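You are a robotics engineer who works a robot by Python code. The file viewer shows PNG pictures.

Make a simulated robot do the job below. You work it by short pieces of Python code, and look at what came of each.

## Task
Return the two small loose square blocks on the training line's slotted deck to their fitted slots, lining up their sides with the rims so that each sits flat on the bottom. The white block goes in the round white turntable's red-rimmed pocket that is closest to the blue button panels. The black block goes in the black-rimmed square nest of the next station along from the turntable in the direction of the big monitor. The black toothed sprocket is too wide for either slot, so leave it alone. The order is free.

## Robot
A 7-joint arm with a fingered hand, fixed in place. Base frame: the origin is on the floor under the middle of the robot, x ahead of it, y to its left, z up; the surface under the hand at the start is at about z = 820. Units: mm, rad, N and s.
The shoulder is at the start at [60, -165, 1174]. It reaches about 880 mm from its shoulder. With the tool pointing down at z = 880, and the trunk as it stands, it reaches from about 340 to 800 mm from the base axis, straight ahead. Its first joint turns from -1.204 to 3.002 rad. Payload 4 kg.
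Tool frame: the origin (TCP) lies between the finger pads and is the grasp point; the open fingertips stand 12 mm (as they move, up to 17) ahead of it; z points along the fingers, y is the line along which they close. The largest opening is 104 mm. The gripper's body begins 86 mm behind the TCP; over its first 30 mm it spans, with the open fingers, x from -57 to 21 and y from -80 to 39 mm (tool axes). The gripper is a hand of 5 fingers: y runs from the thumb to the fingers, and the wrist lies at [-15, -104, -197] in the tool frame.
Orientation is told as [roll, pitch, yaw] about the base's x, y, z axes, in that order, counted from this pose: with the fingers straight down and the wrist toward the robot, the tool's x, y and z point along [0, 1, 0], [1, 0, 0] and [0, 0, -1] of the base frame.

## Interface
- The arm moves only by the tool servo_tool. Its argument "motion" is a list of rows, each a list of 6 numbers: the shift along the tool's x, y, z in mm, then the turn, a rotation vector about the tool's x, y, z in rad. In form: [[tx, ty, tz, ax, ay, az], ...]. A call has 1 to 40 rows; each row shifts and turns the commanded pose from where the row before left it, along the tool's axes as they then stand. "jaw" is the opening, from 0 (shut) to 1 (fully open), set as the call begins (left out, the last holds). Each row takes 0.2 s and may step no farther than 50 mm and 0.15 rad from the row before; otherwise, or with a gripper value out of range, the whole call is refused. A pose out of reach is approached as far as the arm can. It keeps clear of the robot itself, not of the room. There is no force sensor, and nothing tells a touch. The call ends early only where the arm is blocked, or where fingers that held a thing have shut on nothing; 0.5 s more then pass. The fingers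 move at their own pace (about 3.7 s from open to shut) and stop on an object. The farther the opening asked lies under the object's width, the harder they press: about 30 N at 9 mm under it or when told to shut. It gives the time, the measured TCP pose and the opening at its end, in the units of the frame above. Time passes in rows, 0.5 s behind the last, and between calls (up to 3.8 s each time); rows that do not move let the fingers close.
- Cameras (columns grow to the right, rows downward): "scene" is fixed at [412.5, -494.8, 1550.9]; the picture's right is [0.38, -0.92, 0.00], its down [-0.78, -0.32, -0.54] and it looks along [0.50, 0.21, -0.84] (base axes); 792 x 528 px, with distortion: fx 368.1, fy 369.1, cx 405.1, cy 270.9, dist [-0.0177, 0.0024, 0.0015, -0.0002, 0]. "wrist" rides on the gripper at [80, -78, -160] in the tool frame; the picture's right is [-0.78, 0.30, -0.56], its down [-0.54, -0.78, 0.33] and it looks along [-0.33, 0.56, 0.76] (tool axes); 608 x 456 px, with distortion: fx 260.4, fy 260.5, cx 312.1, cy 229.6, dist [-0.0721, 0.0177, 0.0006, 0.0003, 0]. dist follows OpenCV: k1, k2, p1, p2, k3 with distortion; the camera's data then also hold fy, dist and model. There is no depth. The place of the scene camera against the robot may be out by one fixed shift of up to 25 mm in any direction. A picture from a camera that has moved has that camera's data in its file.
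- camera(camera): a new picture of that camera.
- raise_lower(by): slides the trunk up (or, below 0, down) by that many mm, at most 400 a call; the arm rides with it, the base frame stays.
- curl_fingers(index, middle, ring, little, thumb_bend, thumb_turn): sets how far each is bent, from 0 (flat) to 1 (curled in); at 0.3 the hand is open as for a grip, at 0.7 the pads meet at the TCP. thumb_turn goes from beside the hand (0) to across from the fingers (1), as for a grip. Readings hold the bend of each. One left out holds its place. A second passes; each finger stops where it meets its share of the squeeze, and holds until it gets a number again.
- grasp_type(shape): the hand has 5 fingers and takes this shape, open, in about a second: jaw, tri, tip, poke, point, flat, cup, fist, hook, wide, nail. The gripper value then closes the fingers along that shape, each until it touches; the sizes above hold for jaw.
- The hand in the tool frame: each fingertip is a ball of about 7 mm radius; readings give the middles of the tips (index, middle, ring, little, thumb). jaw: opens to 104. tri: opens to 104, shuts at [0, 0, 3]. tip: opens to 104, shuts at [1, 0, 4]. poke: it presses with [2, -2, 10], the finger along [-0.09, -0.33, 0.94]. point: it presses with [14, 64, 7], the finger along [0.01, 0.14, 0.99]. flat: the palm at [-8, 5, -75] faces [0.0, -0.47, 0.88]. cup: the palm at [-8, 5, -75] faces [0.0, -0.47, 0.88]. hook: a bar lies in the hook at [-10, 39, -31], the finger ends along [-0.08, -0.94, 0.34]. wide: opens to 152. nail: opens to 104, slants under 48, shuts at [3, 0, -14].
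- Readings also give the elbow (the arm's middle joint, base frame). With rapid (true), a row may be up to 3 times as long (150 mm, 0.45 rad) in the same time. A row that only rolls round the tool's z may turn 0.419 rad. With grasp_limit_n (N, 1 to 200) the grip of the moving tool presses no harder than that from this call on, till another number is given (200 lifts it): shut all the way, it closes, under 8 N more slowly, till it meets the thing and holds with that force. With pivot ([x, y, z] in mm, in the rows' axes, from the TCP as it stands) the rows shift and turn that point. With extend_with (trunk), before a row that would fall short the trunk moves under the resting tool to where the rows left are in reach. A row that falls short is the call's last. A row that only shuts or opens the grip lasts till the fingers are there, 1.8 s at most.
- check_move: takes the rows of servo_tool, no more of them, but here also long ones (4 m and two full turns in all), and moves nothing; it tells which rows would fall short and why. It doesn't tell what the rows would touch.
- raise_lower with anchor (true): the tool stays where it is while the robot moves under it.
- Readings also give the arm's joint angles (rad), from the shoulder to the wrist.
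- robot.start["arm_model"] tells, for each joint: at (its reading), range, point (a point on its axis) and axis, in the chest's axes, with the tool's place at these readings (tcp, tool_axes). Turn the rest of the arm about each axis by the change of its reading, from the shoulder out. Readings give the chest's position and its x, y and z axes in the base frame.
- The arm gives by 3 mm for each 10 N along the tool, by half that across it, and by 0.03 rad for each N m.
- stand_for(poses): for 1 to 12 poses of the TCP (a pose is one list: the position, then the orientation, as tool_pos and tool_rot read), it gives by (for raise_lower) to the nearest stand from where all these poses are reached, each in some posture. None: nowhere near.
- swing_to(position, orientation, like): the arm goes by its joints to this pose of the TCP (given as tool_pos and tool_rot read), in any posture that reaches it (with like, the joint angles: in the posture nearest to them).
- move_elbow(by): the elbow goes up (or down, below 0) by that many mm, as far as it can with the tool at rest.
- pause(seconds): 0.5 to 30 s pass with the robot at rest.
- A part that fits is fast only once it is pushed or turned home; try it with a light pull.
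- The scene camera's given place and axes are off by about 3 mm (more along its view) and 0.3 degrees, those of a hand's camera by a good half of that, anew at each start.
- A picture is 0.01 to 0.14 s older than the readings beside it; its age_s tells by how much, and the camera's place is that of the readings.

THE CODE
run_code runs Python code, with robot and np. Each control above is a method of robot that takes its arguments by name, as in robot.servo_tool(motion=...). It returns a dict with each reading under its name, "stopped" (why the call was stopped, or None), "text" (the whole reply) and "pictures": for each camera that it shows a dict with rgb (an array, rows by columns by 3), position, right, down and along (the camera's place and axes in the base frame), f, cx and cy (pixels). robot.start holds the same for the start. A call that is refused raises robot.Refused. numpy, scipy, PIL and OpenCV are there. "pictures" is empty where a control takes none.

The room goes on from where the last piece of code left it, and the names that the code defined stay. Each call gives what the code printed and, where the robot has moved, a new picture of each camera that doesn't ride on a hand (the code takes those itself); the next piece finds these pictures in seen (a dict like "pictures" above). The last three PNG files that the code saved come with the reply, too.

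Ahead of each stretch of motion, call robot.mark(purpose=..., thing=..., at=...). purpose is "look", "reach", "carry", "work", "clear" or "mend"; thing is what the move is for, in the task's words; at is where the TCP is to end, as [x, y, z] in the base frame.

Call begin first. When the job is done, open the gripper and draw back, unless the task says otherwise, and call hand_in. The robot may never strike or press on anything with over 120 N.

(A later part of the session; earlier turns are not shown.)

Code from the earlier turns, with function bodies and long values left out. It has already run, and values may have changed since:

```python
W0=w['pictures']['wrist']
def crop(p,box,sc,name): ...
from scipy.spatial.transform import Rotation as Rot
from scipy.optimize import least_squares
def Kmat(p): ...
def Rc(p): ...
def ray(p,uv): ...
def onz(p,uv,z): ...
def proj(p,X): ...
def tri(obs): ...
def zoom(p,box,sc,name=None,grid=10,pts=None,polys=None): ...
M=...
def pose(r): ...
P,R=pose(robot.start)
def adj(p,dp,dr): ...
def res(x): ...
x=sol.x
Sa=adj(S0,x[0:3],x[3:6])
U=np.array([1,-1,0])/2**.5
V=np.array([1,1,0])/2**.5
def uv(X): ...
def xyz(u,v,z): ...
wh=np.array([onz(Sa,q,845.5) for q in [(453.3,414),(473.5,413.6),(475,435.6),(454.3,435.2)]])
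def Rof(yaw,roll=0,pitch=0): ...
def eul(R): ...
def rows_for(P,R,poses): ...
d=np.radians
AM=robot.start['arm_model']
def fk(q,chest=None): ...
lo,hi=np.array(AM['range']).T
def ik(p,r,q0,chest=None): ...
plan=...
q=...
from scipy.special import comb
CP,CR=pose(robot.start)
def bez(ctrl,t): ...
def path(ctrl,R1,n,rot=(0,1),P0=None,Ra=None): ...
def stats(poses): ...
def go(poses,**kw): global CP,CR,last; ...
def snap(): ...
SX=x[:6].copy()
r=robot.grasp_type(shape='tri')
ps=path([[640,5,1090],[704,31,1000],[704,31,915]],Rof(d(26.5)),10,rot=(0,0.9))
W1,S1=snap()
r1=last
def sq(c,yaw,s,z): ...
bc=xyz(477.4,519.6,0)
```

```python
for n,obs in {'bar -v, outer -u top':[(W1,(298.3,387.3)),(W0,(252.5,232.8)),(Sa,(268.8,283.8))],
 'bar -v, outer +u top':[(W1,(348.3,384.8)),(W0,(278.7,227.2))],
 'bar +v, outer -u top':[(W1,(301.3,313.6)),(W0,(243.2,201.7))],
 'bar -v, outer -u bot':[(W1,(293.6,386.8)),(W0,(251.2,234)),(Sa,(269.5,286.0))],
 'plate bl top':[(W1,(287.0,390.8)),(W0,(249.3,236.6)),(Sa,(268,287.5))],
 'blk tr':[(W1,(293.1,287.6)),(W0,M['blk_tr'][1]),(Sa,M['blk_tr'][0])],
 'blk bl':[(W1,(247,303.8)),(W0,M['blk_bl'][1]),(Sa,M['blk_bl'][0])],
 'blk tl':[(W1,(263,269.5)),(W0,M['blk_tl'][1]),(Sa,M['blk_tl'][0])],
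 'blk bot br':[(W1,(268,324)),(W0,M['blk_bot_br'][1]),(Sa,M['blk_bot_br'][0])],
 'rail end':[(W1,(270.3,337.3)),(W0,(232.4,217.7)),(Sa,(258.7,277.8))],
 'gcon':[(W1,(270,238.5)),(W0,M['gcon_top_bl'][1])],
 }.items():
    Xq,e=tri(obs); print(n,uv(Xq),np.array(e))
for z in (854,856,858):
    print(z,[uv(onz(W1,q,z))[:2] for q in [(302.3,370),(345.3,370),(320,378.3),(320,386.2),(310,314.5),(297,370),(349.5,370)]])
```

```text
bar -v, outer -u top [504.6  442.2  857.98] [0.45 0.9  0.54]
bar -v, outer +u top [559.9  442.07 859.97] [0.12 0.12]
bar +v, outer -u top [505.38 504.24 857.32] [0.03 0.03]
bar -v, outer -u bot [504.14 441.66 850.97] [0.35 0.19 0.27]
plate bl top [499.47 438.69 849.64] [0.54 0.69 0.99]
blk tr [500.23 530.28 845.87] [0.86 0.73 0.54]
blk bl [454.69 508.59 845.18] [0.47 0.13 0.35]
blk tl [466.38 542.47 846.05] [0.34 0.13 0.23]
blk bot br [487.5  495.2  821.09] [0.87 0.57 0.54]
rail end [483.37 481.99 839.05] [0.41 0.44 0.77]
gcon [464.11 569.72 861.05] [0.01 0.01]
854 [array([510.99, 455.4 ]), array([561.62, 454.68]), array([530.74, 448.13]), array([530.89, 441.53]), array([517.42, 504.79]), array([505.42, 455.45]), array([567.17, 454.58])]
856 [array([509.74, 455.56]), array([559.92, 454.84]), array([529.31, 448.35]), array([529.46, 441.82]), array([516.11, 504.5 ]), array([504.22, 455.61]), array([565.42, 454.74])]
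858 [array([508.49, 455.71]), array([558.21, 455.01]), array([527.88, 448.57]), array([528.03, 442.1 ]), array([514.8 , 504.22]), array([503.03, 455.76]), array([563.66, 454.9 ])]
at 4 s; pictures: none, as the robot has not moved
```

```python
rr=robot.camera(camera='wrist'); print(rr['text'][:200])
bc=xyz(477.5,519.4,841.5); Rg=Rof(d(26.5))
tgt=bc+Rg[:,0]*0.7
off=np.array(r1['tool_pos'])-CP; print(off)
go(path([tgt-0.6*off],Rg,6),jaw=0.48)
W2,S2=snap(); r2=last
Pm,Rm=pose(r2); tp=np.array(r2['fingertips'])@Rm.T+Pm; print('target',tgt,'tips',(tp-bc)@Rg)
zoom(W2,(220,190,400,370),6,'a.png',polys=[proj(W2,sq(bc,d(26.5),36,z)) for z in(820.5,845.5)],pts=proj(W2,tp),grid=20); zoom(S2,(200,210,320,310),9,'b.png',grid=20)
```

```text
taken
[-0.2  1.8  2. ]
time_s: 5.6
tool_pos: [703.1, 31.2, 841.5]
tool_rot: [0.002, -0.003, 0.46]
opening: 49.5
shape: tri
bend: [0.51, 0.51, 0.95, 0.96, 0.51, 1.0]
fingertips: [[8.0, 32.0, 4.2], [-9.4, 32.7, 4.4], [-25.2, -7.2, -54.9], [-36.4, -7.1, -61.8], [1.1, -32.6, 2.9]]
joint angles: [1.382, 0.29, -1.663, 1.093, -1.983, 0.763, -2.618]
elbow: [383.9, -242.9, 1110.9]
joints allow a turn about the tool's z of: [1.396, -0.175]
trunk travel left (down, up): [-669.0, 241.0]
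chest position: [2.9, -2.4, 1175.4]
chest axes: [[1.0, 0.0, -0.0035], [0.0, 1.0, 0.0015], [0.0035, -0.0015, 1.0]]
cmd [704.72  29.17 840.3 ] [0.0, 0.0, 0.4625] stopped None
target [704.6   30.25 841.5 ] tips [[ 10.14  31.11   4.09]
 [ -7.26  31.77   4.32]
 [-23.07  -8.35 -54.83]
 [-34.29  -8.3  -61.71]
 [  3.4  -33.51   3.  ]]
at 6 s; pictures: scene, a.png, b.png
```

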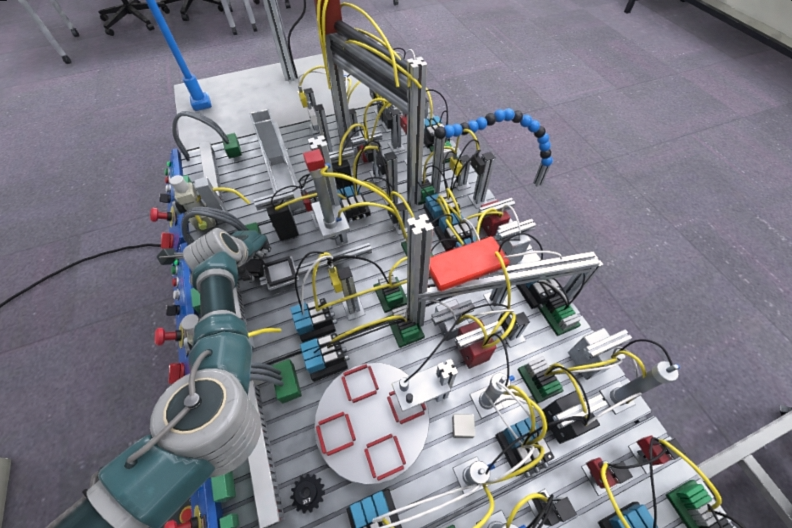

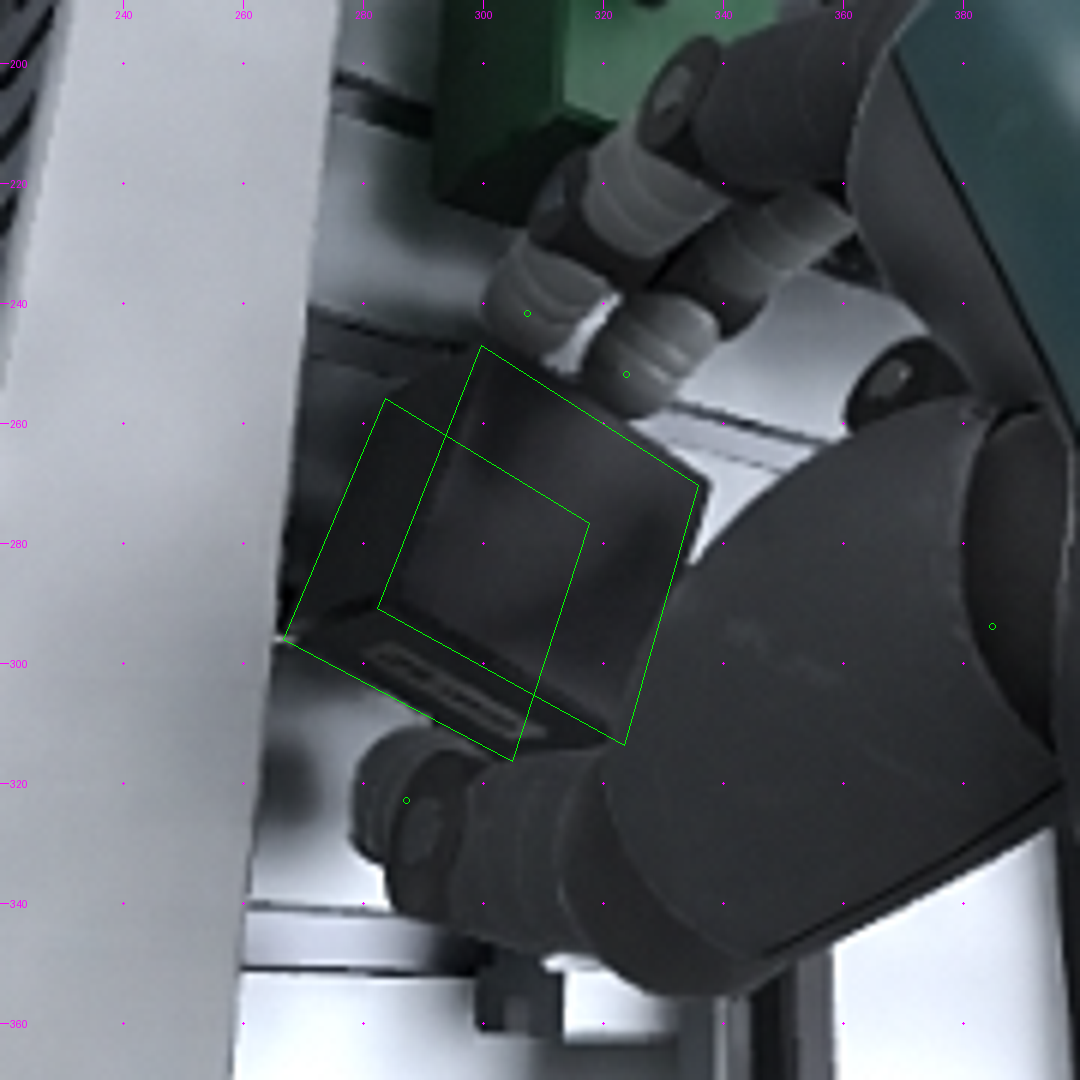

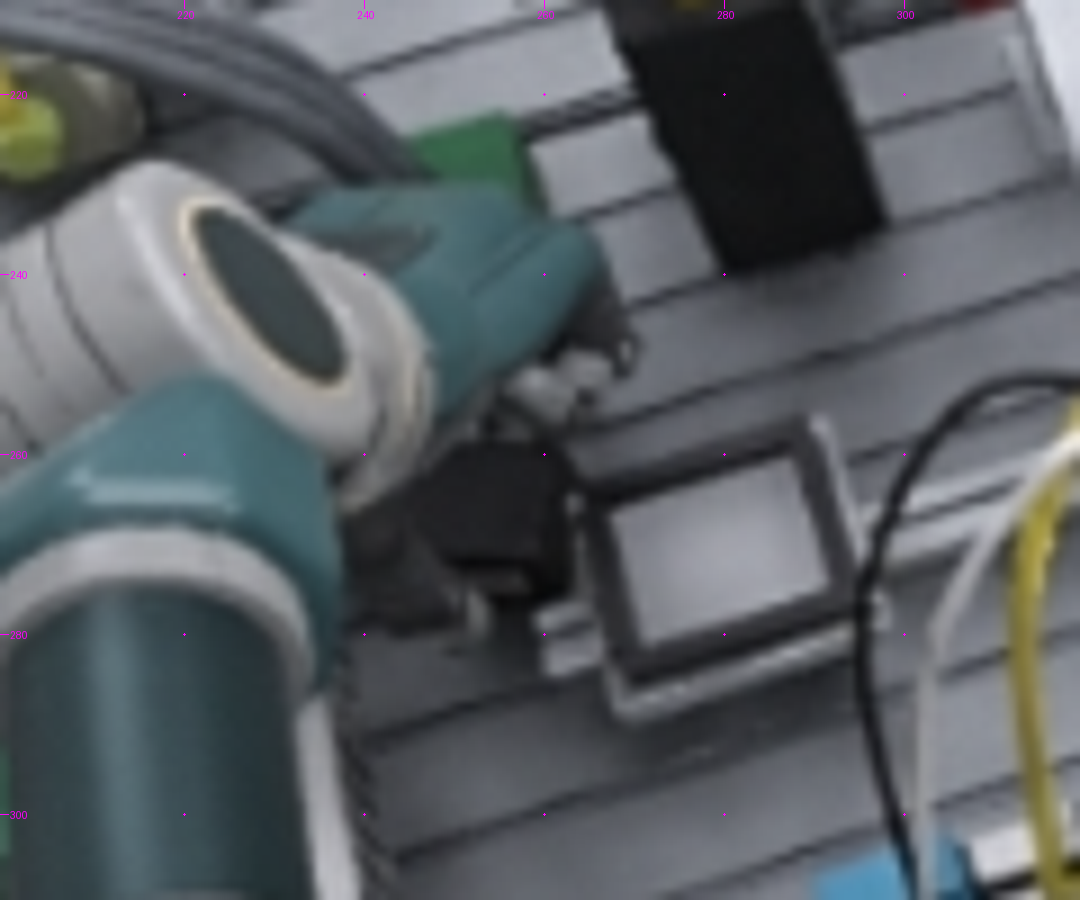

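```python
p=CP+CR@np.array([-2.2,1.0,0])
go([(p,CR)]*5,jaw=0.0,grasp_limit_n=12)
W3,S3=snap(); r3=last
Pm,Rm=pose(r3); tp=np.array(r3['fingertips'])@Rm.T+Pm; print('tips',(tp-bc)@Rg)
def bright(p,g=0.55):
    q=dict(p); q['rgb']=(255*(p['rgb']/255.)**g).astype(np.uint8); return q
zoom(bright(W3),(250,220,370,350),9,'a.png',polys=[proj(W3,sq(bc,d(26.5),36,z)) for z in(820.5,845.5)],pts=proj(W3,tp),grid=10)
```

```text
time_s: 7.1
tool_pos: [706.6, 29.3, 841.4]
tool_rot: [0.002, -0.003, 0.459]
opening: 34.2
shape: tri
bend: [0.58, 0.58, 0.98, 0.99, 0.56, 1.0]
fingertips: [[7.9, 22.7, 4.6], [-8.5, 23.0, 3.2], [-25.0, -6.8, -60.3], [-35.9, -7.9, -66.0], [-0.2, -24.7, 3.1]]
joint angles: [1.381, 0.288, -1.662, 1.08, -1.972, 0.761, -2.632]
elbow: [383.9, -242.9, 1110.9]
joints allow a turn about the tool's z of: [1.396, -0.175]
trunk travel left (down, up): [-669.0, 241.0]
chest position: [2.9, -2.4, 1175.4]
chest axes: [[1.0, 0.0, -0.0036], [0.0, 1.0, 0.0015], [0.0036, -0.0015, 1.0]]
cmd [706.6   27.65 840.3 ] [0.0, 0.0, 0.4625] stopped None
tips [[  6.78  24.1    4.62]
 [ -9.62  24.34   3.25]
 [-26.14  -5.71 -60.13]
 [-37.05  -6.86 -65.8 ]
 [ -1.15 -23.33   3.27]]
at 7 s; pictures: scene, a.png
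```

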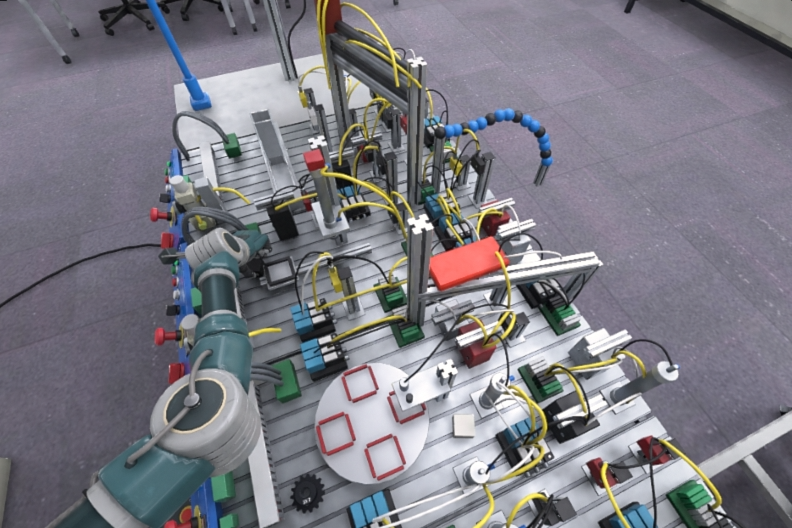

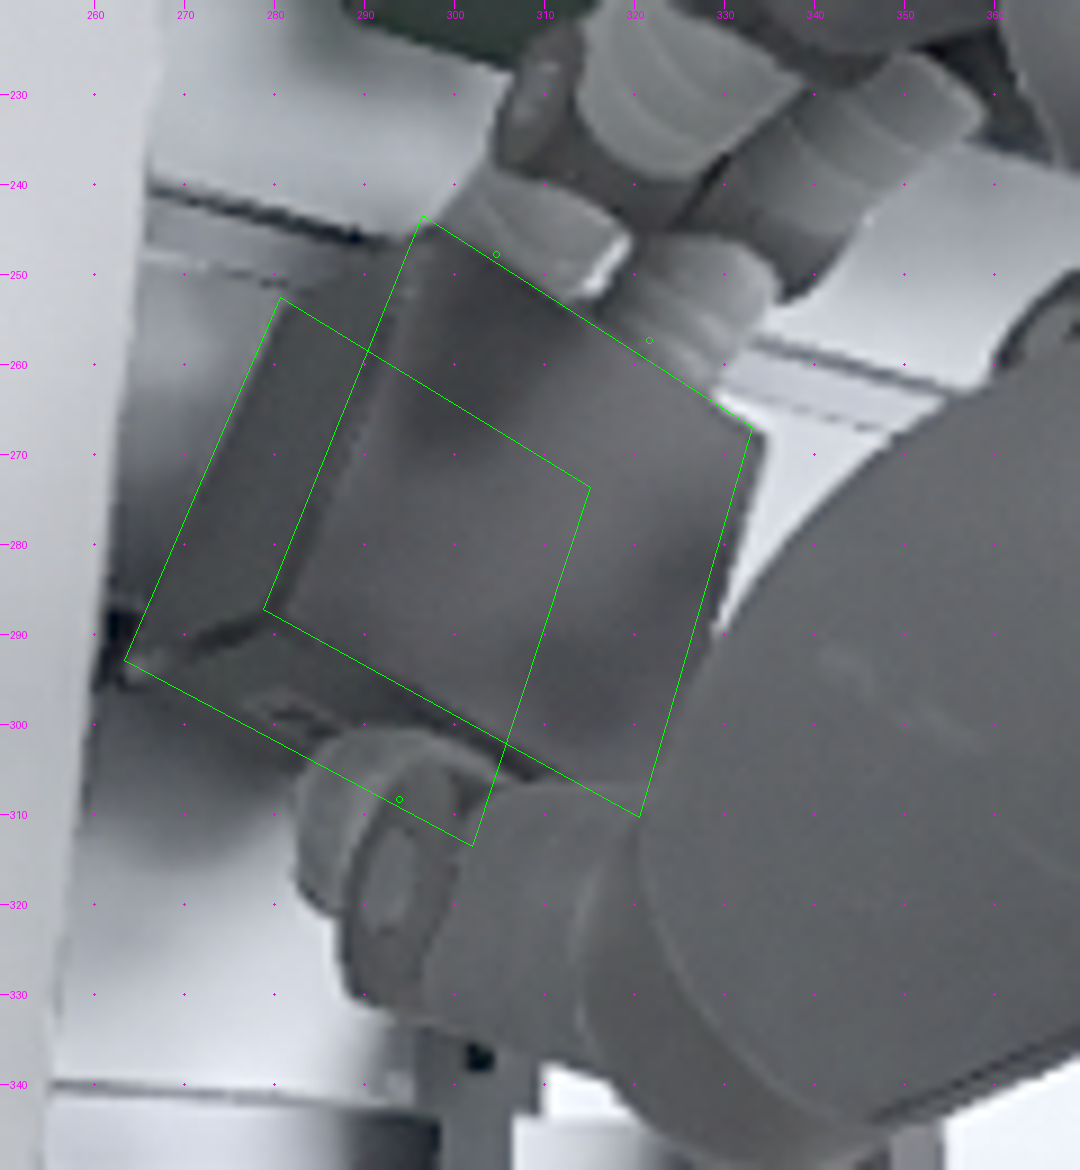

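```python
nc=xyz(533.3,473.2,850.5); Rn=Rof(d(-45))
robot.mark(purpose='carry',thing='black block',at=[float(nc[0]),float(nc[1]),871.5])
hov=nc+np.array([0,0,35.5])+Rn[:,1]*1.2-np.array([0,1.5,1.0])
ps=path([CP+[0,0,55],CP+[0,0,80],hov+[0,0,35],hov],Rn,18,rot=(0.25,0.97)); print(stats(ps)); print(uv(np.array([p for p,_ in ps])))
assert stats(ps)[1]<0.15
print(robot.check_move(motion=rows_for(CP,CR,ps))['text'])
go(ps)
W4,S4=snap(); r4=last
def held(r,c=(0,-1.2),zt=-4,s=36,h=25,yaw=0):
    Pm,Rm=pose(r); return [sq(c,yaw,s,z)@Rm.T+Pm for z in (zt,zt+h)]
zoom(bright(W4),(230,200,390,370),7,'a.png',polys=[proj(W4,q) for q in held(r4)]+[proj(W4,sq(nc,d(45),49.5,858)),proj(W4,sq(nc,d(45),61.5,858))],grid=10)
zoom(bright(S4),(220,220,330,310),10,'b.png',polys=[proj(S4,q) for q in held(r4)],grid=20)
```

```text
(np.float64(10.467494075182522), np.float64(0.12452871128369222))
[[480.09 519.19 843.14]
 [480.1  519.19 847.68]
 [480.14 519.15 853.72]
 [480.31 519.   861.03]
 [480.76 518.62 869.38]
 [481.79 517.75 878.51]
 [483.89 515.97 887.97]
 [487.71 512.73 896.93]
 [493.56 507.77 904.05]
 [500.83 501.6  908.36]
 [508.57 495.03 909.91]
 [516.06 488.68 909.2 ]
 [522.81 482.95 906.64]
 [528.38 478.23 902.58]
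 [532.36 474.86 897.49]
 [534.58 472.97 892.23]
 [535.42 472.26 887.83]
 [535.56 472.14 885.  ]]
every row is in reach
fingertips at the last pose, as now bent (base frame): [[734.0, -54.0, 882.0], [723.0, -65.0, 883.0], [689.0, -56.0, 946.0], [681.0, -63.0, 952.0], [694.0, -26.0, 883.0]]
time_s: 11.0
tool_pos: [710.2, -44.4, 885.9]
tool_rot: [0.002, -0.002, -0.785]
opening: 34.1
shape: tri
bend: [0.58, 0.58, 1.0, 1.0, 0.56, 1.0]
fingertips: [[7.9, 22.7, 4.6], [-8.5, 23.0, 3.2], [-24.8, -4.9, -64.7], [-37.0, -6.1, -71.0], [-0.2, -24.7, 3.1]]
joint angles: [1.477, 0.162, -1.702, 0.997, -2.225, 1.466, -1.421]
elbow: [396.7, -200.4, 1141.9]
joints allow a turn about the tool's z of: [0.524, -1.222]
trunk travel left (down, up): [-669.0, 241.0]
chest position: [3.1, -2.0, 1175.4]
chest axes: [[1.0, 0.0, -0.0037], [0.0, 1.0, 0.0012], [0.0037, -0.0012, 1.0]]
cmd [712.55 -44.85 885.  ] [0.0, 0.0, -0.7854] stopped None
at 11 s; pictures: scene, a.png, b.png
```

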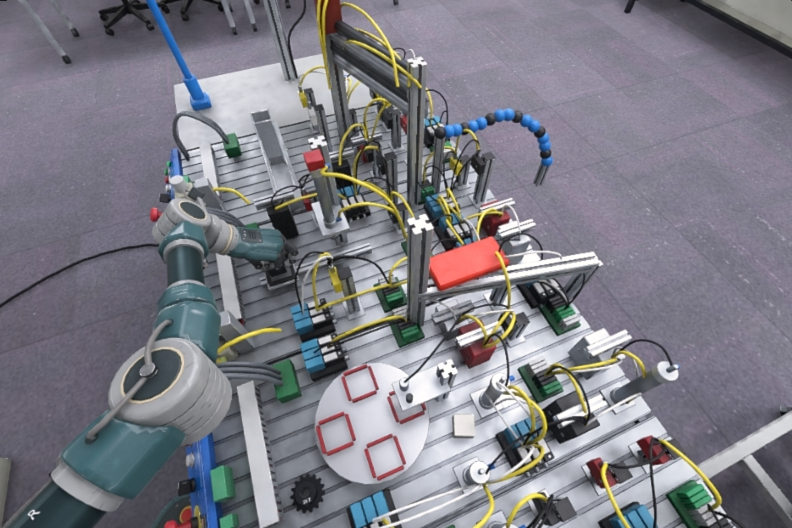

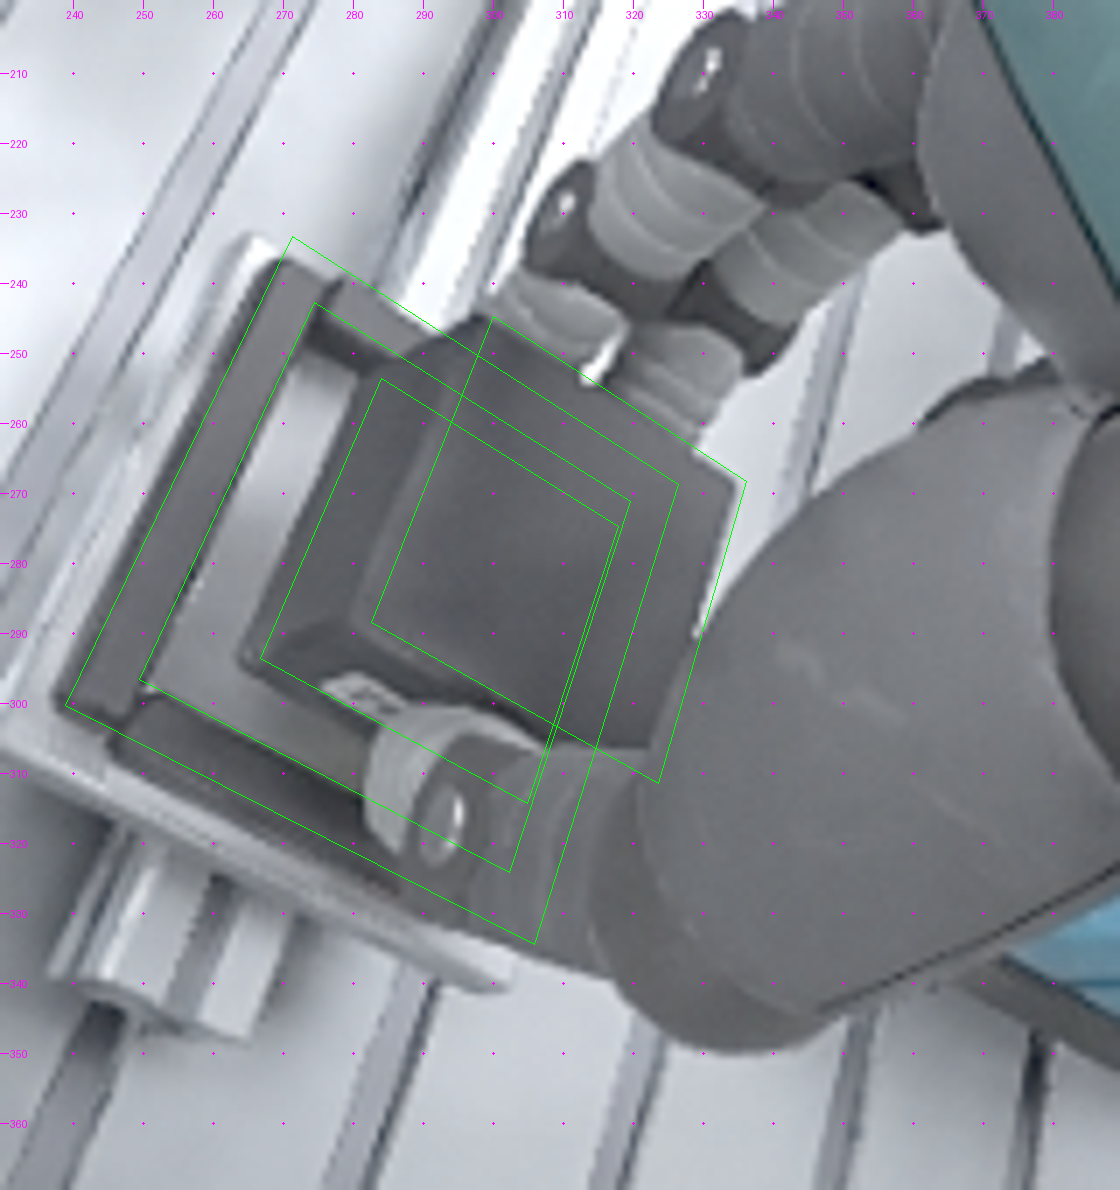

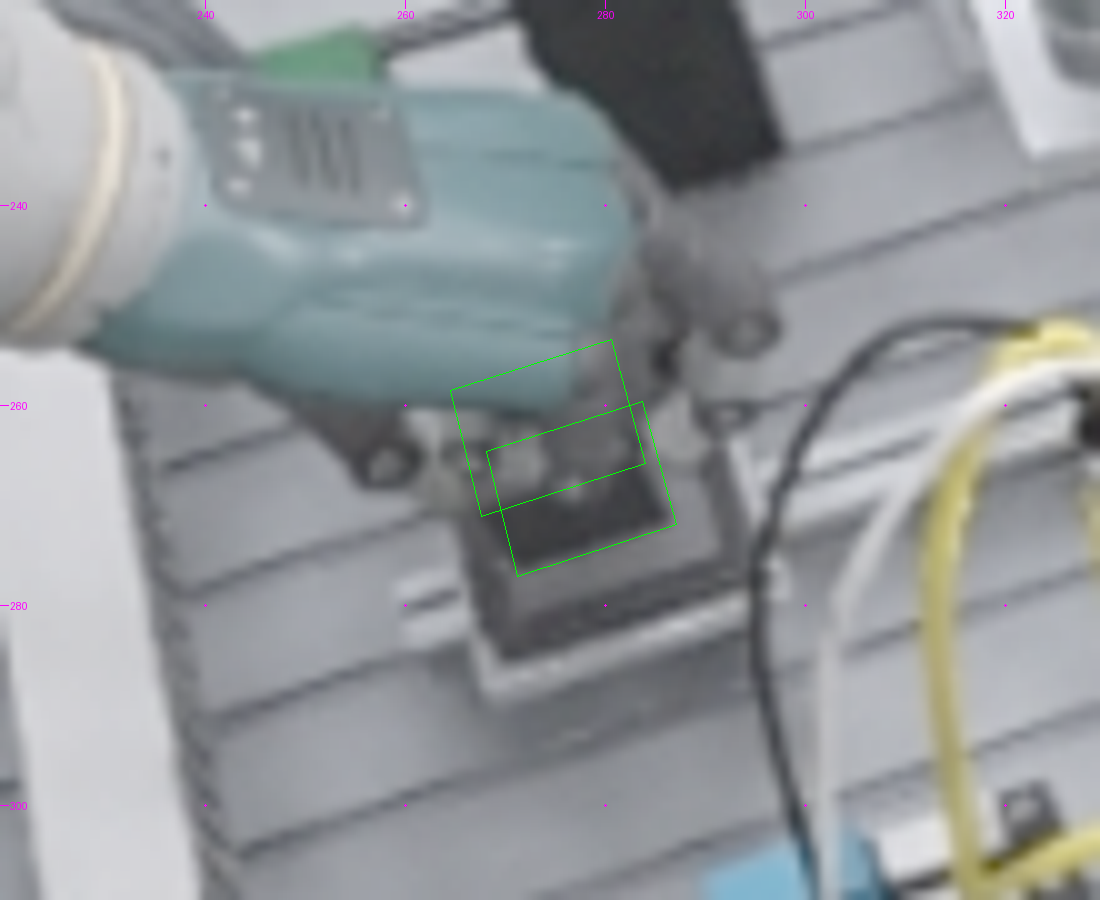

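```python
print([proj(W4,xyz(558,497.9,z)) for z in (858,852,850,848)])
p=CP+U*1.2+V*0.9+[0,0,871.0-885.9]
go(path([p],CR,4))
W5,S5=snap(); r5=last
zoom(bright(W5),(230,200,390,370),7,'a.png',polys=[proj(W5,q) for q in held(r5,c=(1.2,-1.7))],grid=10)
zoom(bright(S5),(220,220,330,310),10,'b.png',grid=20)
```

```text
[array([[274.46, 242.79]]), array([[271.34, 244.85]]), array([[270.33, 245.51]]), array([[269.33, 246.17]])]
time_s: 12.3
tool_pos: [713.0, -42.4, 871.7]
tool_rot: [0.0, -0.003, -0.782]
opening: 34.0
shape: tri
bend: [0.58, 0.58, 1.0, 1.0, 0.56, 1.0]
fingertips: [[7.9, 22.7, 4.6], [-8.5, 23.0, 3.2], [-24.8, -4.9, -64.7], [-37.0, -6.1, -71.0], [-0.2, -24.7, 3.1]]
joint angles: [1.456, 0.147, -1.71, 0.962, -2.234, 1.438, -1.421]
elbow: [396.7, -195.4, 1132.5]
joints allow a turn about the tool's z of: [0.524, -1.222]
trunk travel left (down, up): [-669.0, 241.0]
chest position: [2.9, -2.1, 1175.4]
chest axes: [[1.0, 0.0, -0.0036], [0.0, 1.0, 0.0013], [0.0036, -0.0013, 1.0]]
cmd [714.04 -45.06 870.1 ] [0.0, 0.0, -0.7854] stopped None
at 12 s; pictures: scene, a.png, b.png
```

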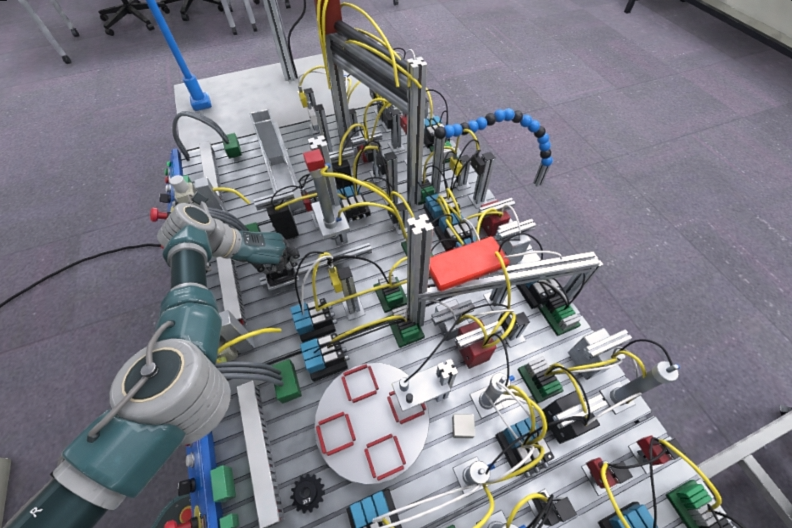

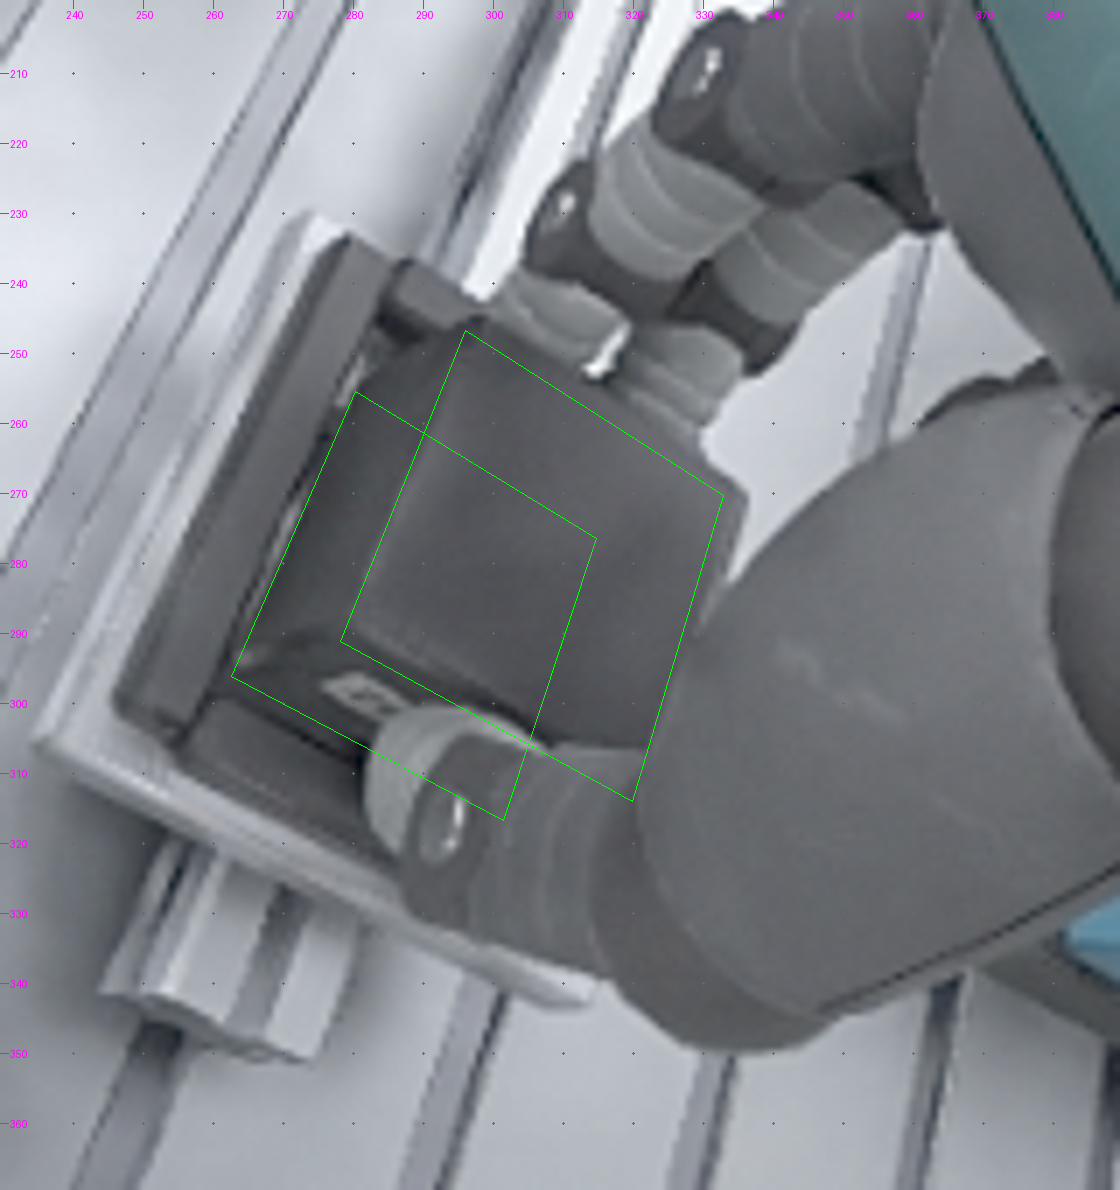

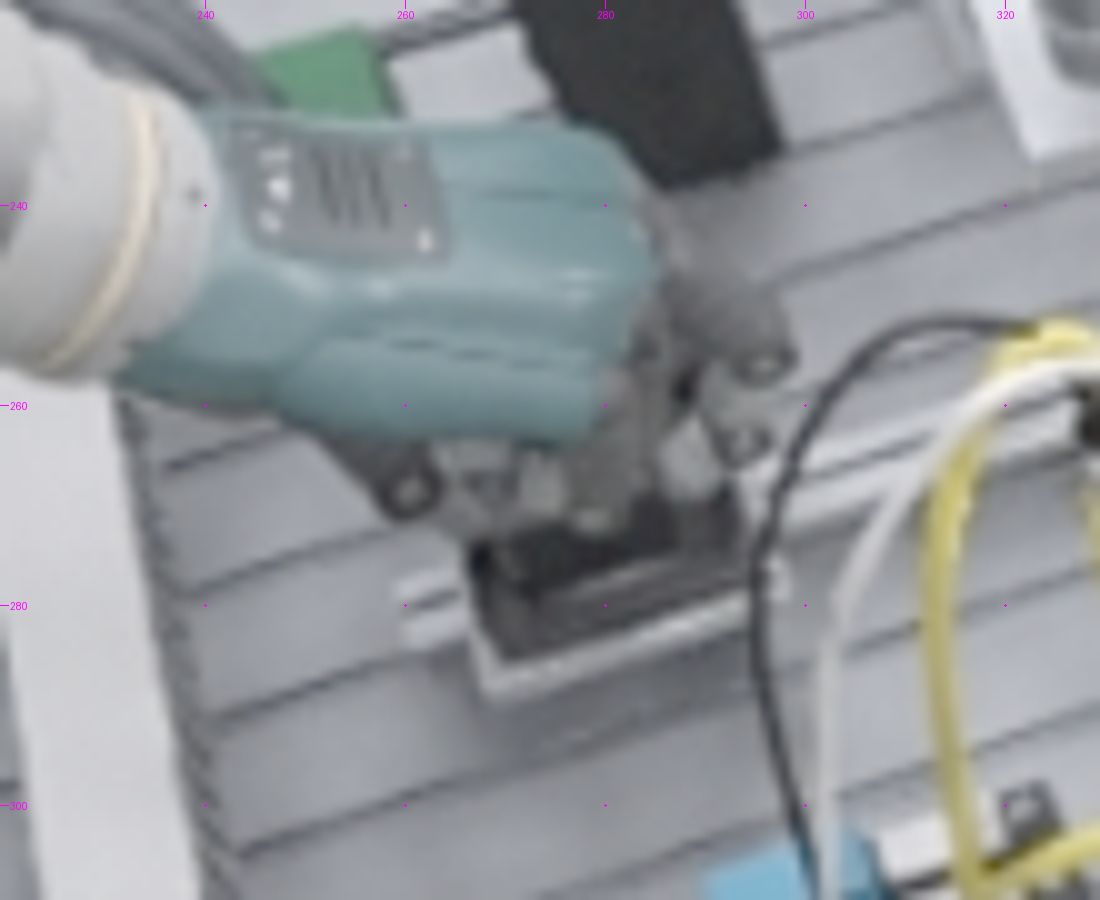

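```python
zoom(W5,(0,0,608,456),2,'a.png',grid=40)
zoom(S5,(280,200,560,440),5,'b.png',grid=20)
for z in (900,940,980,1020):
    print(z,'hose top',uv(onz(Sa,(315,252),z)),'cable mid',uv(onz(Sa,(430,355),z)),'cable end',uv(onz(Sa,(460,318),z)),'cable top',uv(onz(Sa,(490,305),z)))
```

```text
900 hose top [622.9  455.33 900.  ] cable mid [760.79 144.32 900.  ] cable end [846.88 190.58 900.  ] cable top [916.01 193.18 900.  ]
940 hose top [623.18 424.36 940.  ] cable mid [752.76 132.12 940.  ] cable end [833.65 175.59 940.  ] cable top [898.61 178.03 940.  ]
980 hose top [623.47 393.4  980.  ] cable mid [744.72 119.92 980.  ] cable end [820.43 160.59 980.  ] cable top [881.22 162.88 980.  ]
1020 hose top [ 623.75  362.43 1020.  ] cable mid [ 736.69  107.72 1020.  ] cable end [ 807.2  145.6 1020. ] cable top [ 863.82  147.73 1020.  ]
at 12 s; pictures: a.png, b.png
```

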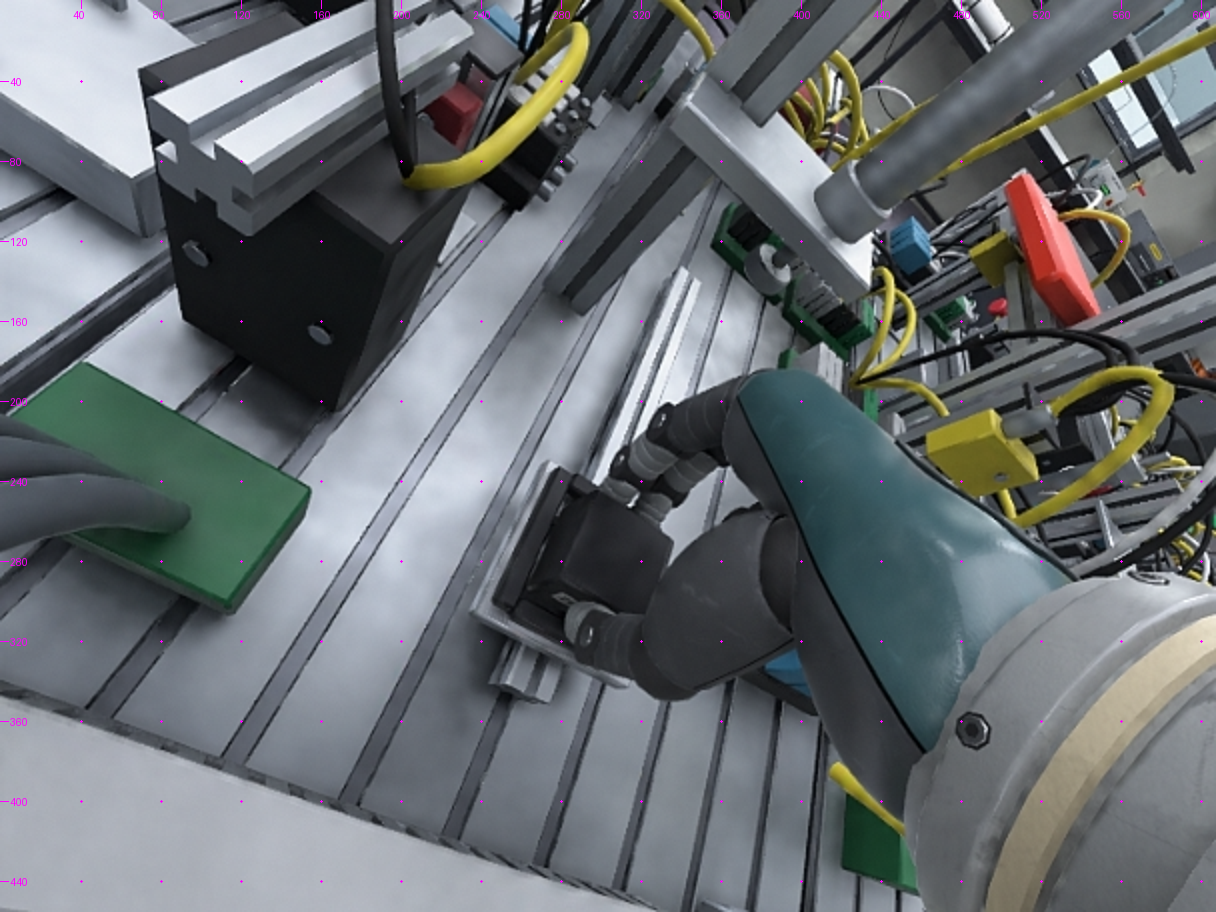

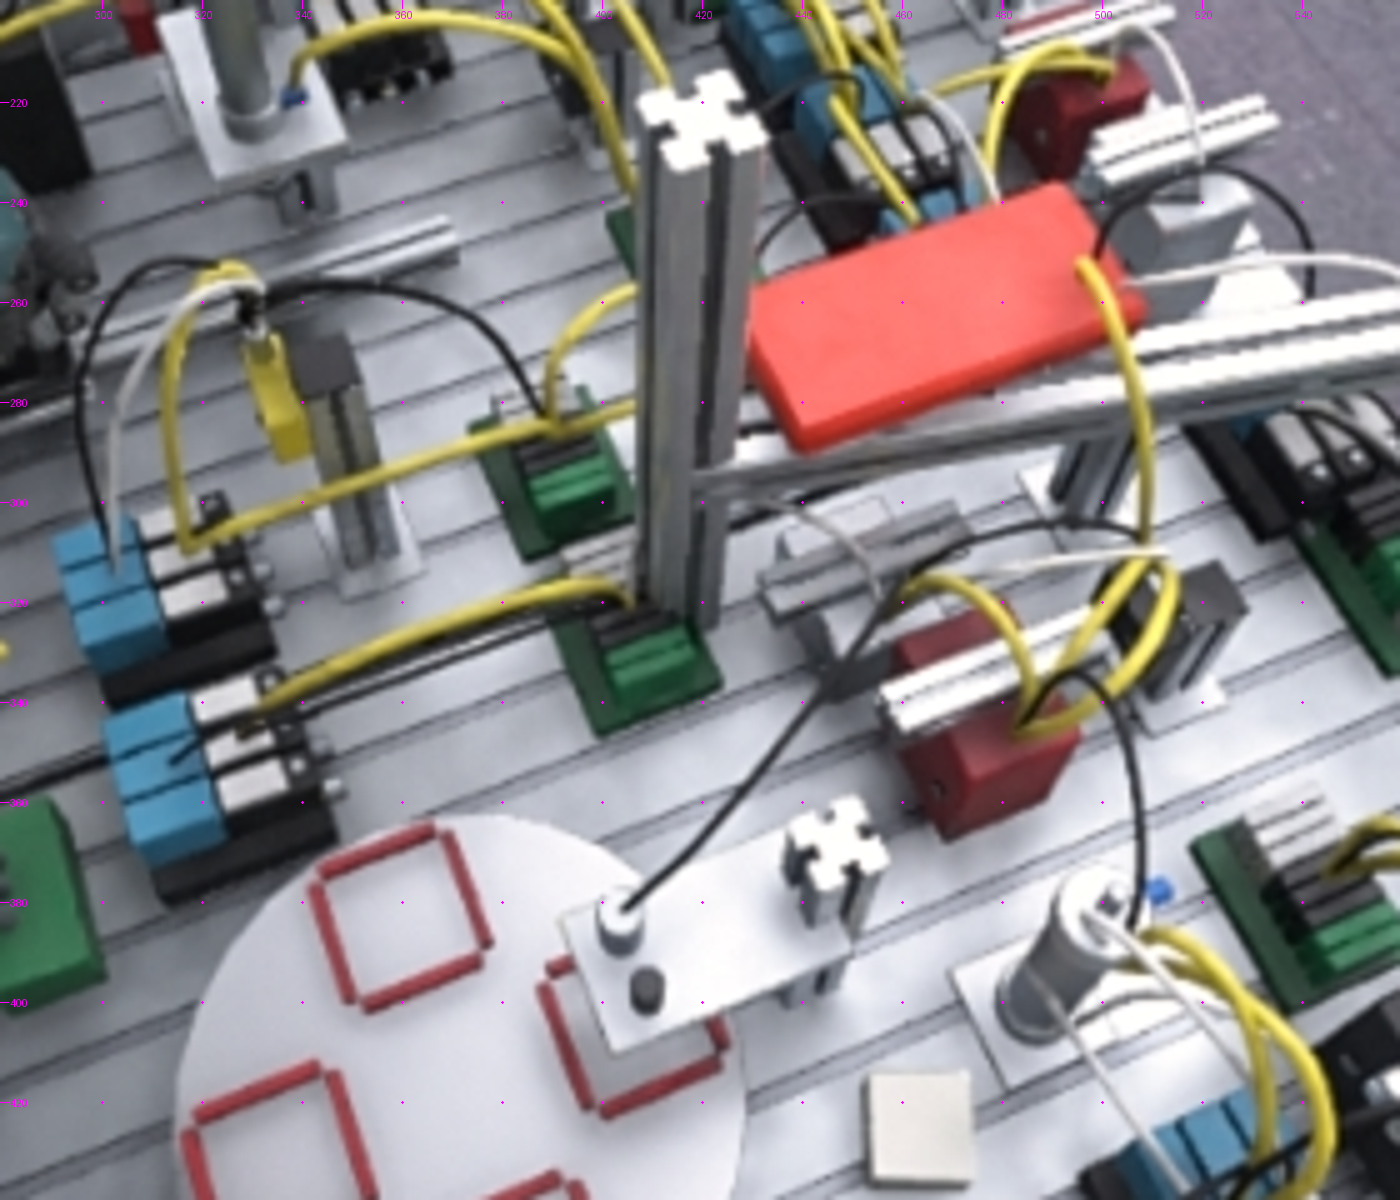

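```python
print(uv(tri([(W5,(578,190)),(Sa,(325,253))])[0]),tri([(W5,(578,190)),(Sa,(325,253))])[1])
top=CP+[0,0,70]-U*5
robot.mark(purpose='clear',thing='black block',at=[float(a) for a in top])
ps=[(CP.copy(),CR)]*3+path([CP+[0,0,50],top],CR,5)
go(ps,jaw=0.48)
W6,S6=snap(); r6=last
zoom(bright(W6),(200,220,340,350),8,'a.png',polys=[proj(W6,sq(nc,d(45),36,875.5))],grid=10)
zoom(bright(S6),(220,220,330,310),10,'b.png',polys=[proj(S6,sq(nc,d(45),36,875.5))],grid=20)
```

```text
[ 639.72  357.68 1013.67] [np.float64(0.5112714633386712), np.float64(0.5112714633386674)]
time_s: 15.4
tool_pos: [710.3, -39.6, 940.1]
tool_rot: [0.0, -0.001, -0.782]
opening: 49.5
shape: tri
bend: [0.51, 0.51, 0.95, 0.96, 0.51, 1.0]
fingertips: [[8.5, 31.9, 4.6], [-8.3, 32.6, 4.2], [-25.7, -6.7, -54.4], [-35.6, -8.1, -62.0], [0.5, -32.8, 2.5]]
joint angles: [1.56, 0.175, -1.674, 1.037, -2.176, 1.539, -1.452]
elbow: [396.9, -201.8, 1167.0]
joints allow a turn about the tool's z of: [0.524, -1.222]
trunk travel left (down, up): [-669.0, 241.0]
chest position: [2.9, -2.2, 1175.4]
chest axes: [[1.0, 0.0, -0.0036], [0.0, 1.0, 0.0014], [0.0036, -0.0014, 1.0]]
cmd [710.5  -41.52 940.1 ] [0.0, 0.0, -0.7854] stopped None
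at 15 s; pictures: scene, a.png, b.png
```

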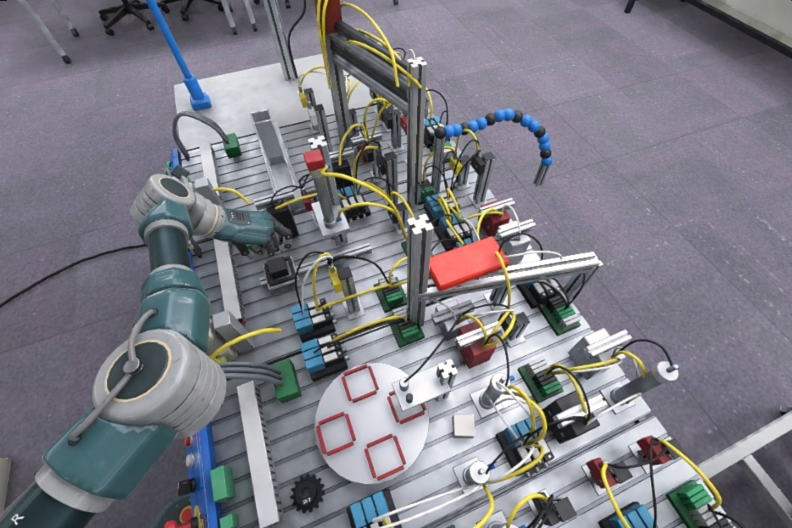

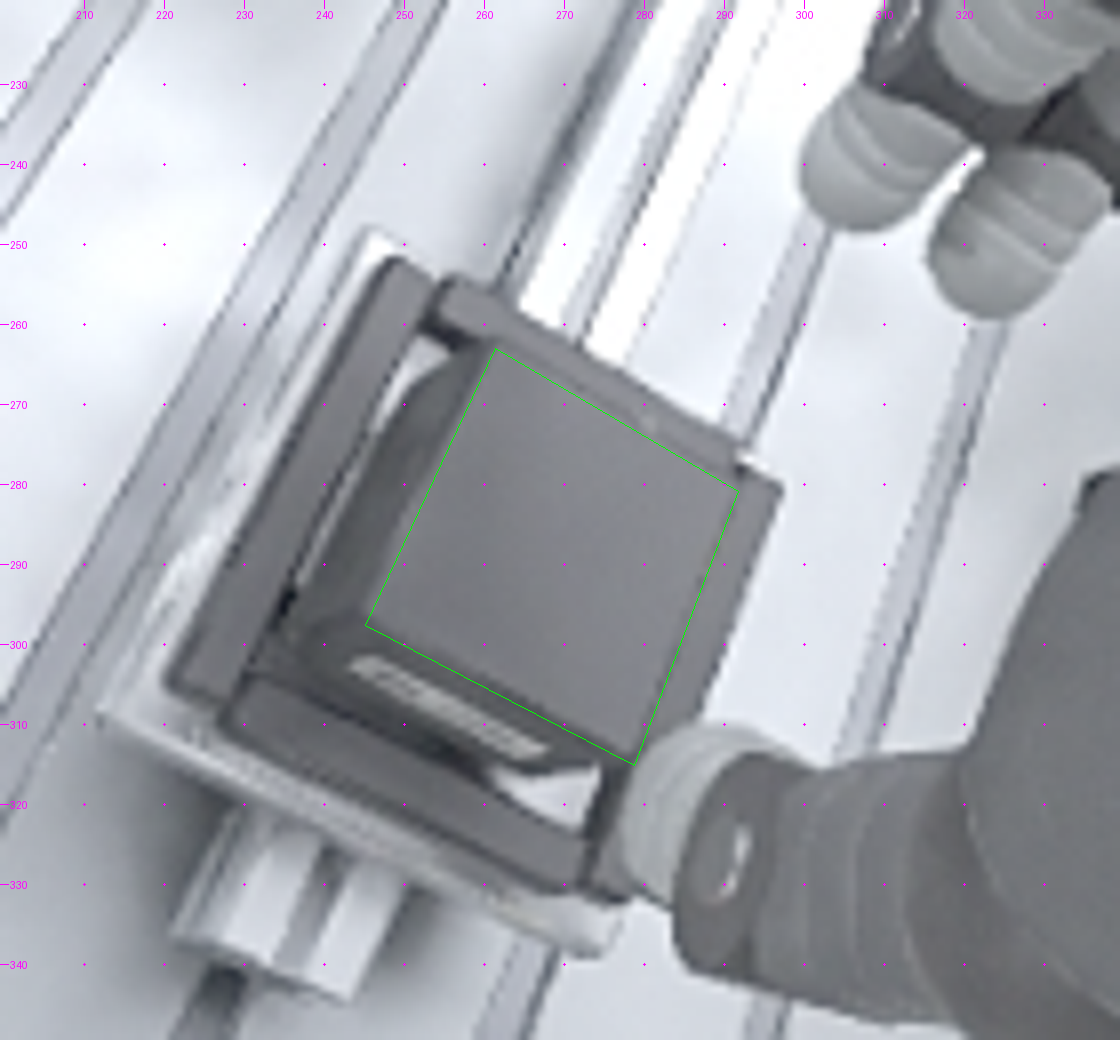

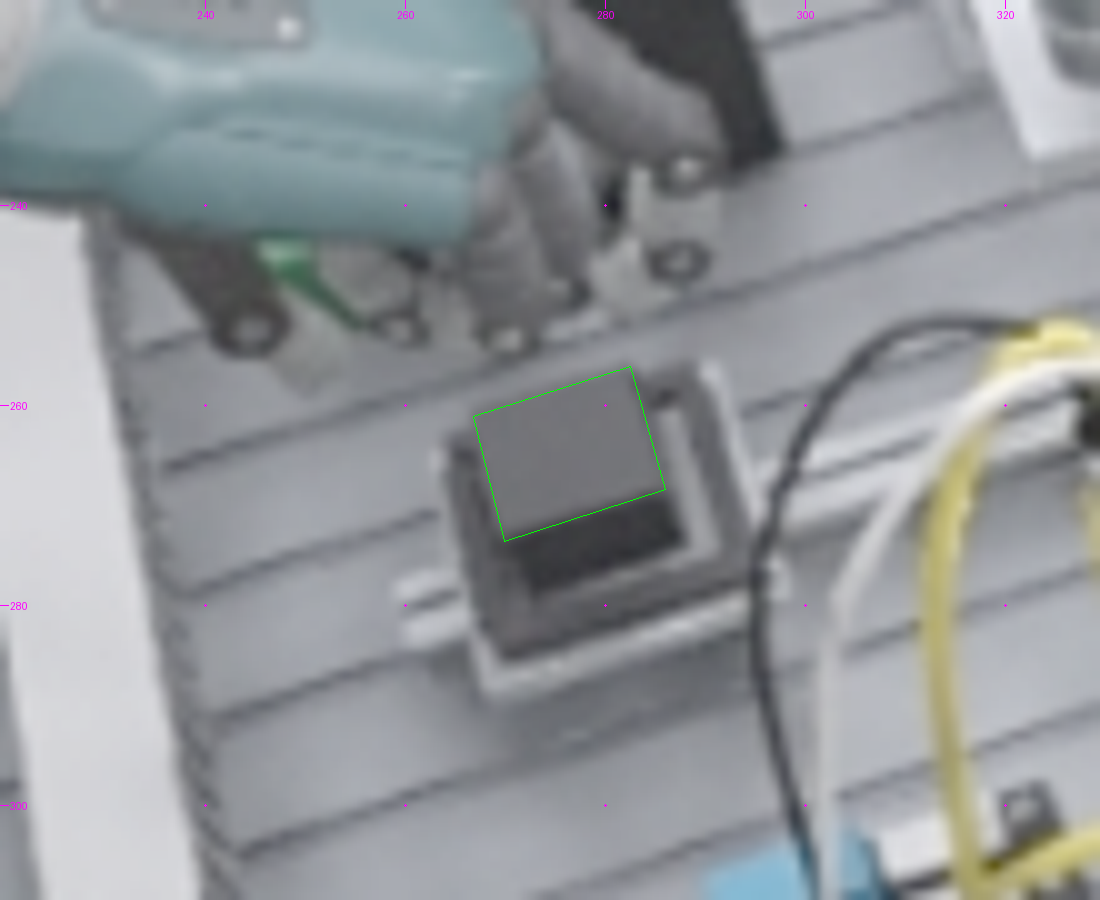

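```python
wc=wh.mean(0)
robot.mark(purpose='reach',thing='white block',at=[float(wc[0]),float(wc[1]),841.5])
ps=path([xyz(505,473,1090),xyz(510,300,1110),xyz(580,110,1085),xyz(700,50,1050)],Rof(d(-66)),17); print(stats(ps)); print(uv(np.array([p for p,_ in ps])))
c=robot.check_move(motion=rows_for(CP,CR,ps))['text']; print(c)
assert stats(ps)[0]<50 and c.startswith('every')
go(ps)
W7,S7=snap(); r7=last
zoom(W7,(0,0,608,456),2,'a.png',grid=40,polys=[proj(W7,wh)])
zoom(W7,(120,130,380,390),5,'b.png',grid=20)
```

```text
(np.float64(45.438185587318415), np.float64(0.028005553887995256))
[[ 529.59  472.58  952.38]
 [ 526.26  469.71  972.09]
 [ 522.43  461.2   997.27]
 [ 519.43  443.41 1024.26]
 [ 518.88  415.1  1048.2 ]
 [ 521.83  378.63 1066.1 ]
 [ 528.46  337.4  1077.74]
 [ 538.61  294.11 1084.09]
 [ 552.05  250.76 1086.27]
 [ 568.48  208.96 1085.2 ]
 [ 587.51  170.13 1081.71]
 [ 608.56  135.57 1076.52]
 [ 630.75  106.36 1070.36]
 [ 652.8    83.28 1063.92]
 [ 673.     66.56 1057.94]
 [ 689.38   55.77 1053.11]
 [ 700.     50.   1050.  ]]
every row is in reach
fingertips at the last pose, as now bent (base frame): [[551.0, -484.0, 1047.0], [536.0, -491.0, 1047.0], [504.0, -462.0, 1106.0], [494.0, -465.0, 1113.0], [517.0, -428.0, 1048.0]]
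time_s: 19.2
tool_pos: [530.2, -456.4, 1052.2]
tool_rot: [-0.001, 0.003, -1.148]
opening: 49.6
shape: tri
bend: [0.51, 0.51, 0.95, 0.96, 0.51, 1.0]
fingertips: [[8.5, 31.9, 4.6], [-8.3, 32.6, 4.2], [-25.7, -6.7, -54.4], [-35.6, -8.1, -62.0], [0.5, -32.8, 2.5]]
joint angles: [1.995, 1.255, -1.862, 1.71, -2.079, 1.66, -1.609]
elbow: [174.5, -482.9, 1218.6]
joints allow a turn about the tool's z of: [1.745, -1.047]
trunk travel left (down, up): [-669.0, 241.0]
chest position: [2.0, -3.7, 1174.0]
chest axes: [[1.0, 0.0, -0.0021], [0.0, 1.0, 0.0039], [0.0021, -0.0039, 1.0]]
cmd [ 530.33 -459.62 1050.  ] [0.0, 0.0, -1.1519] stopped None
at 19 s; pictures: scene, a.png, b.png
```

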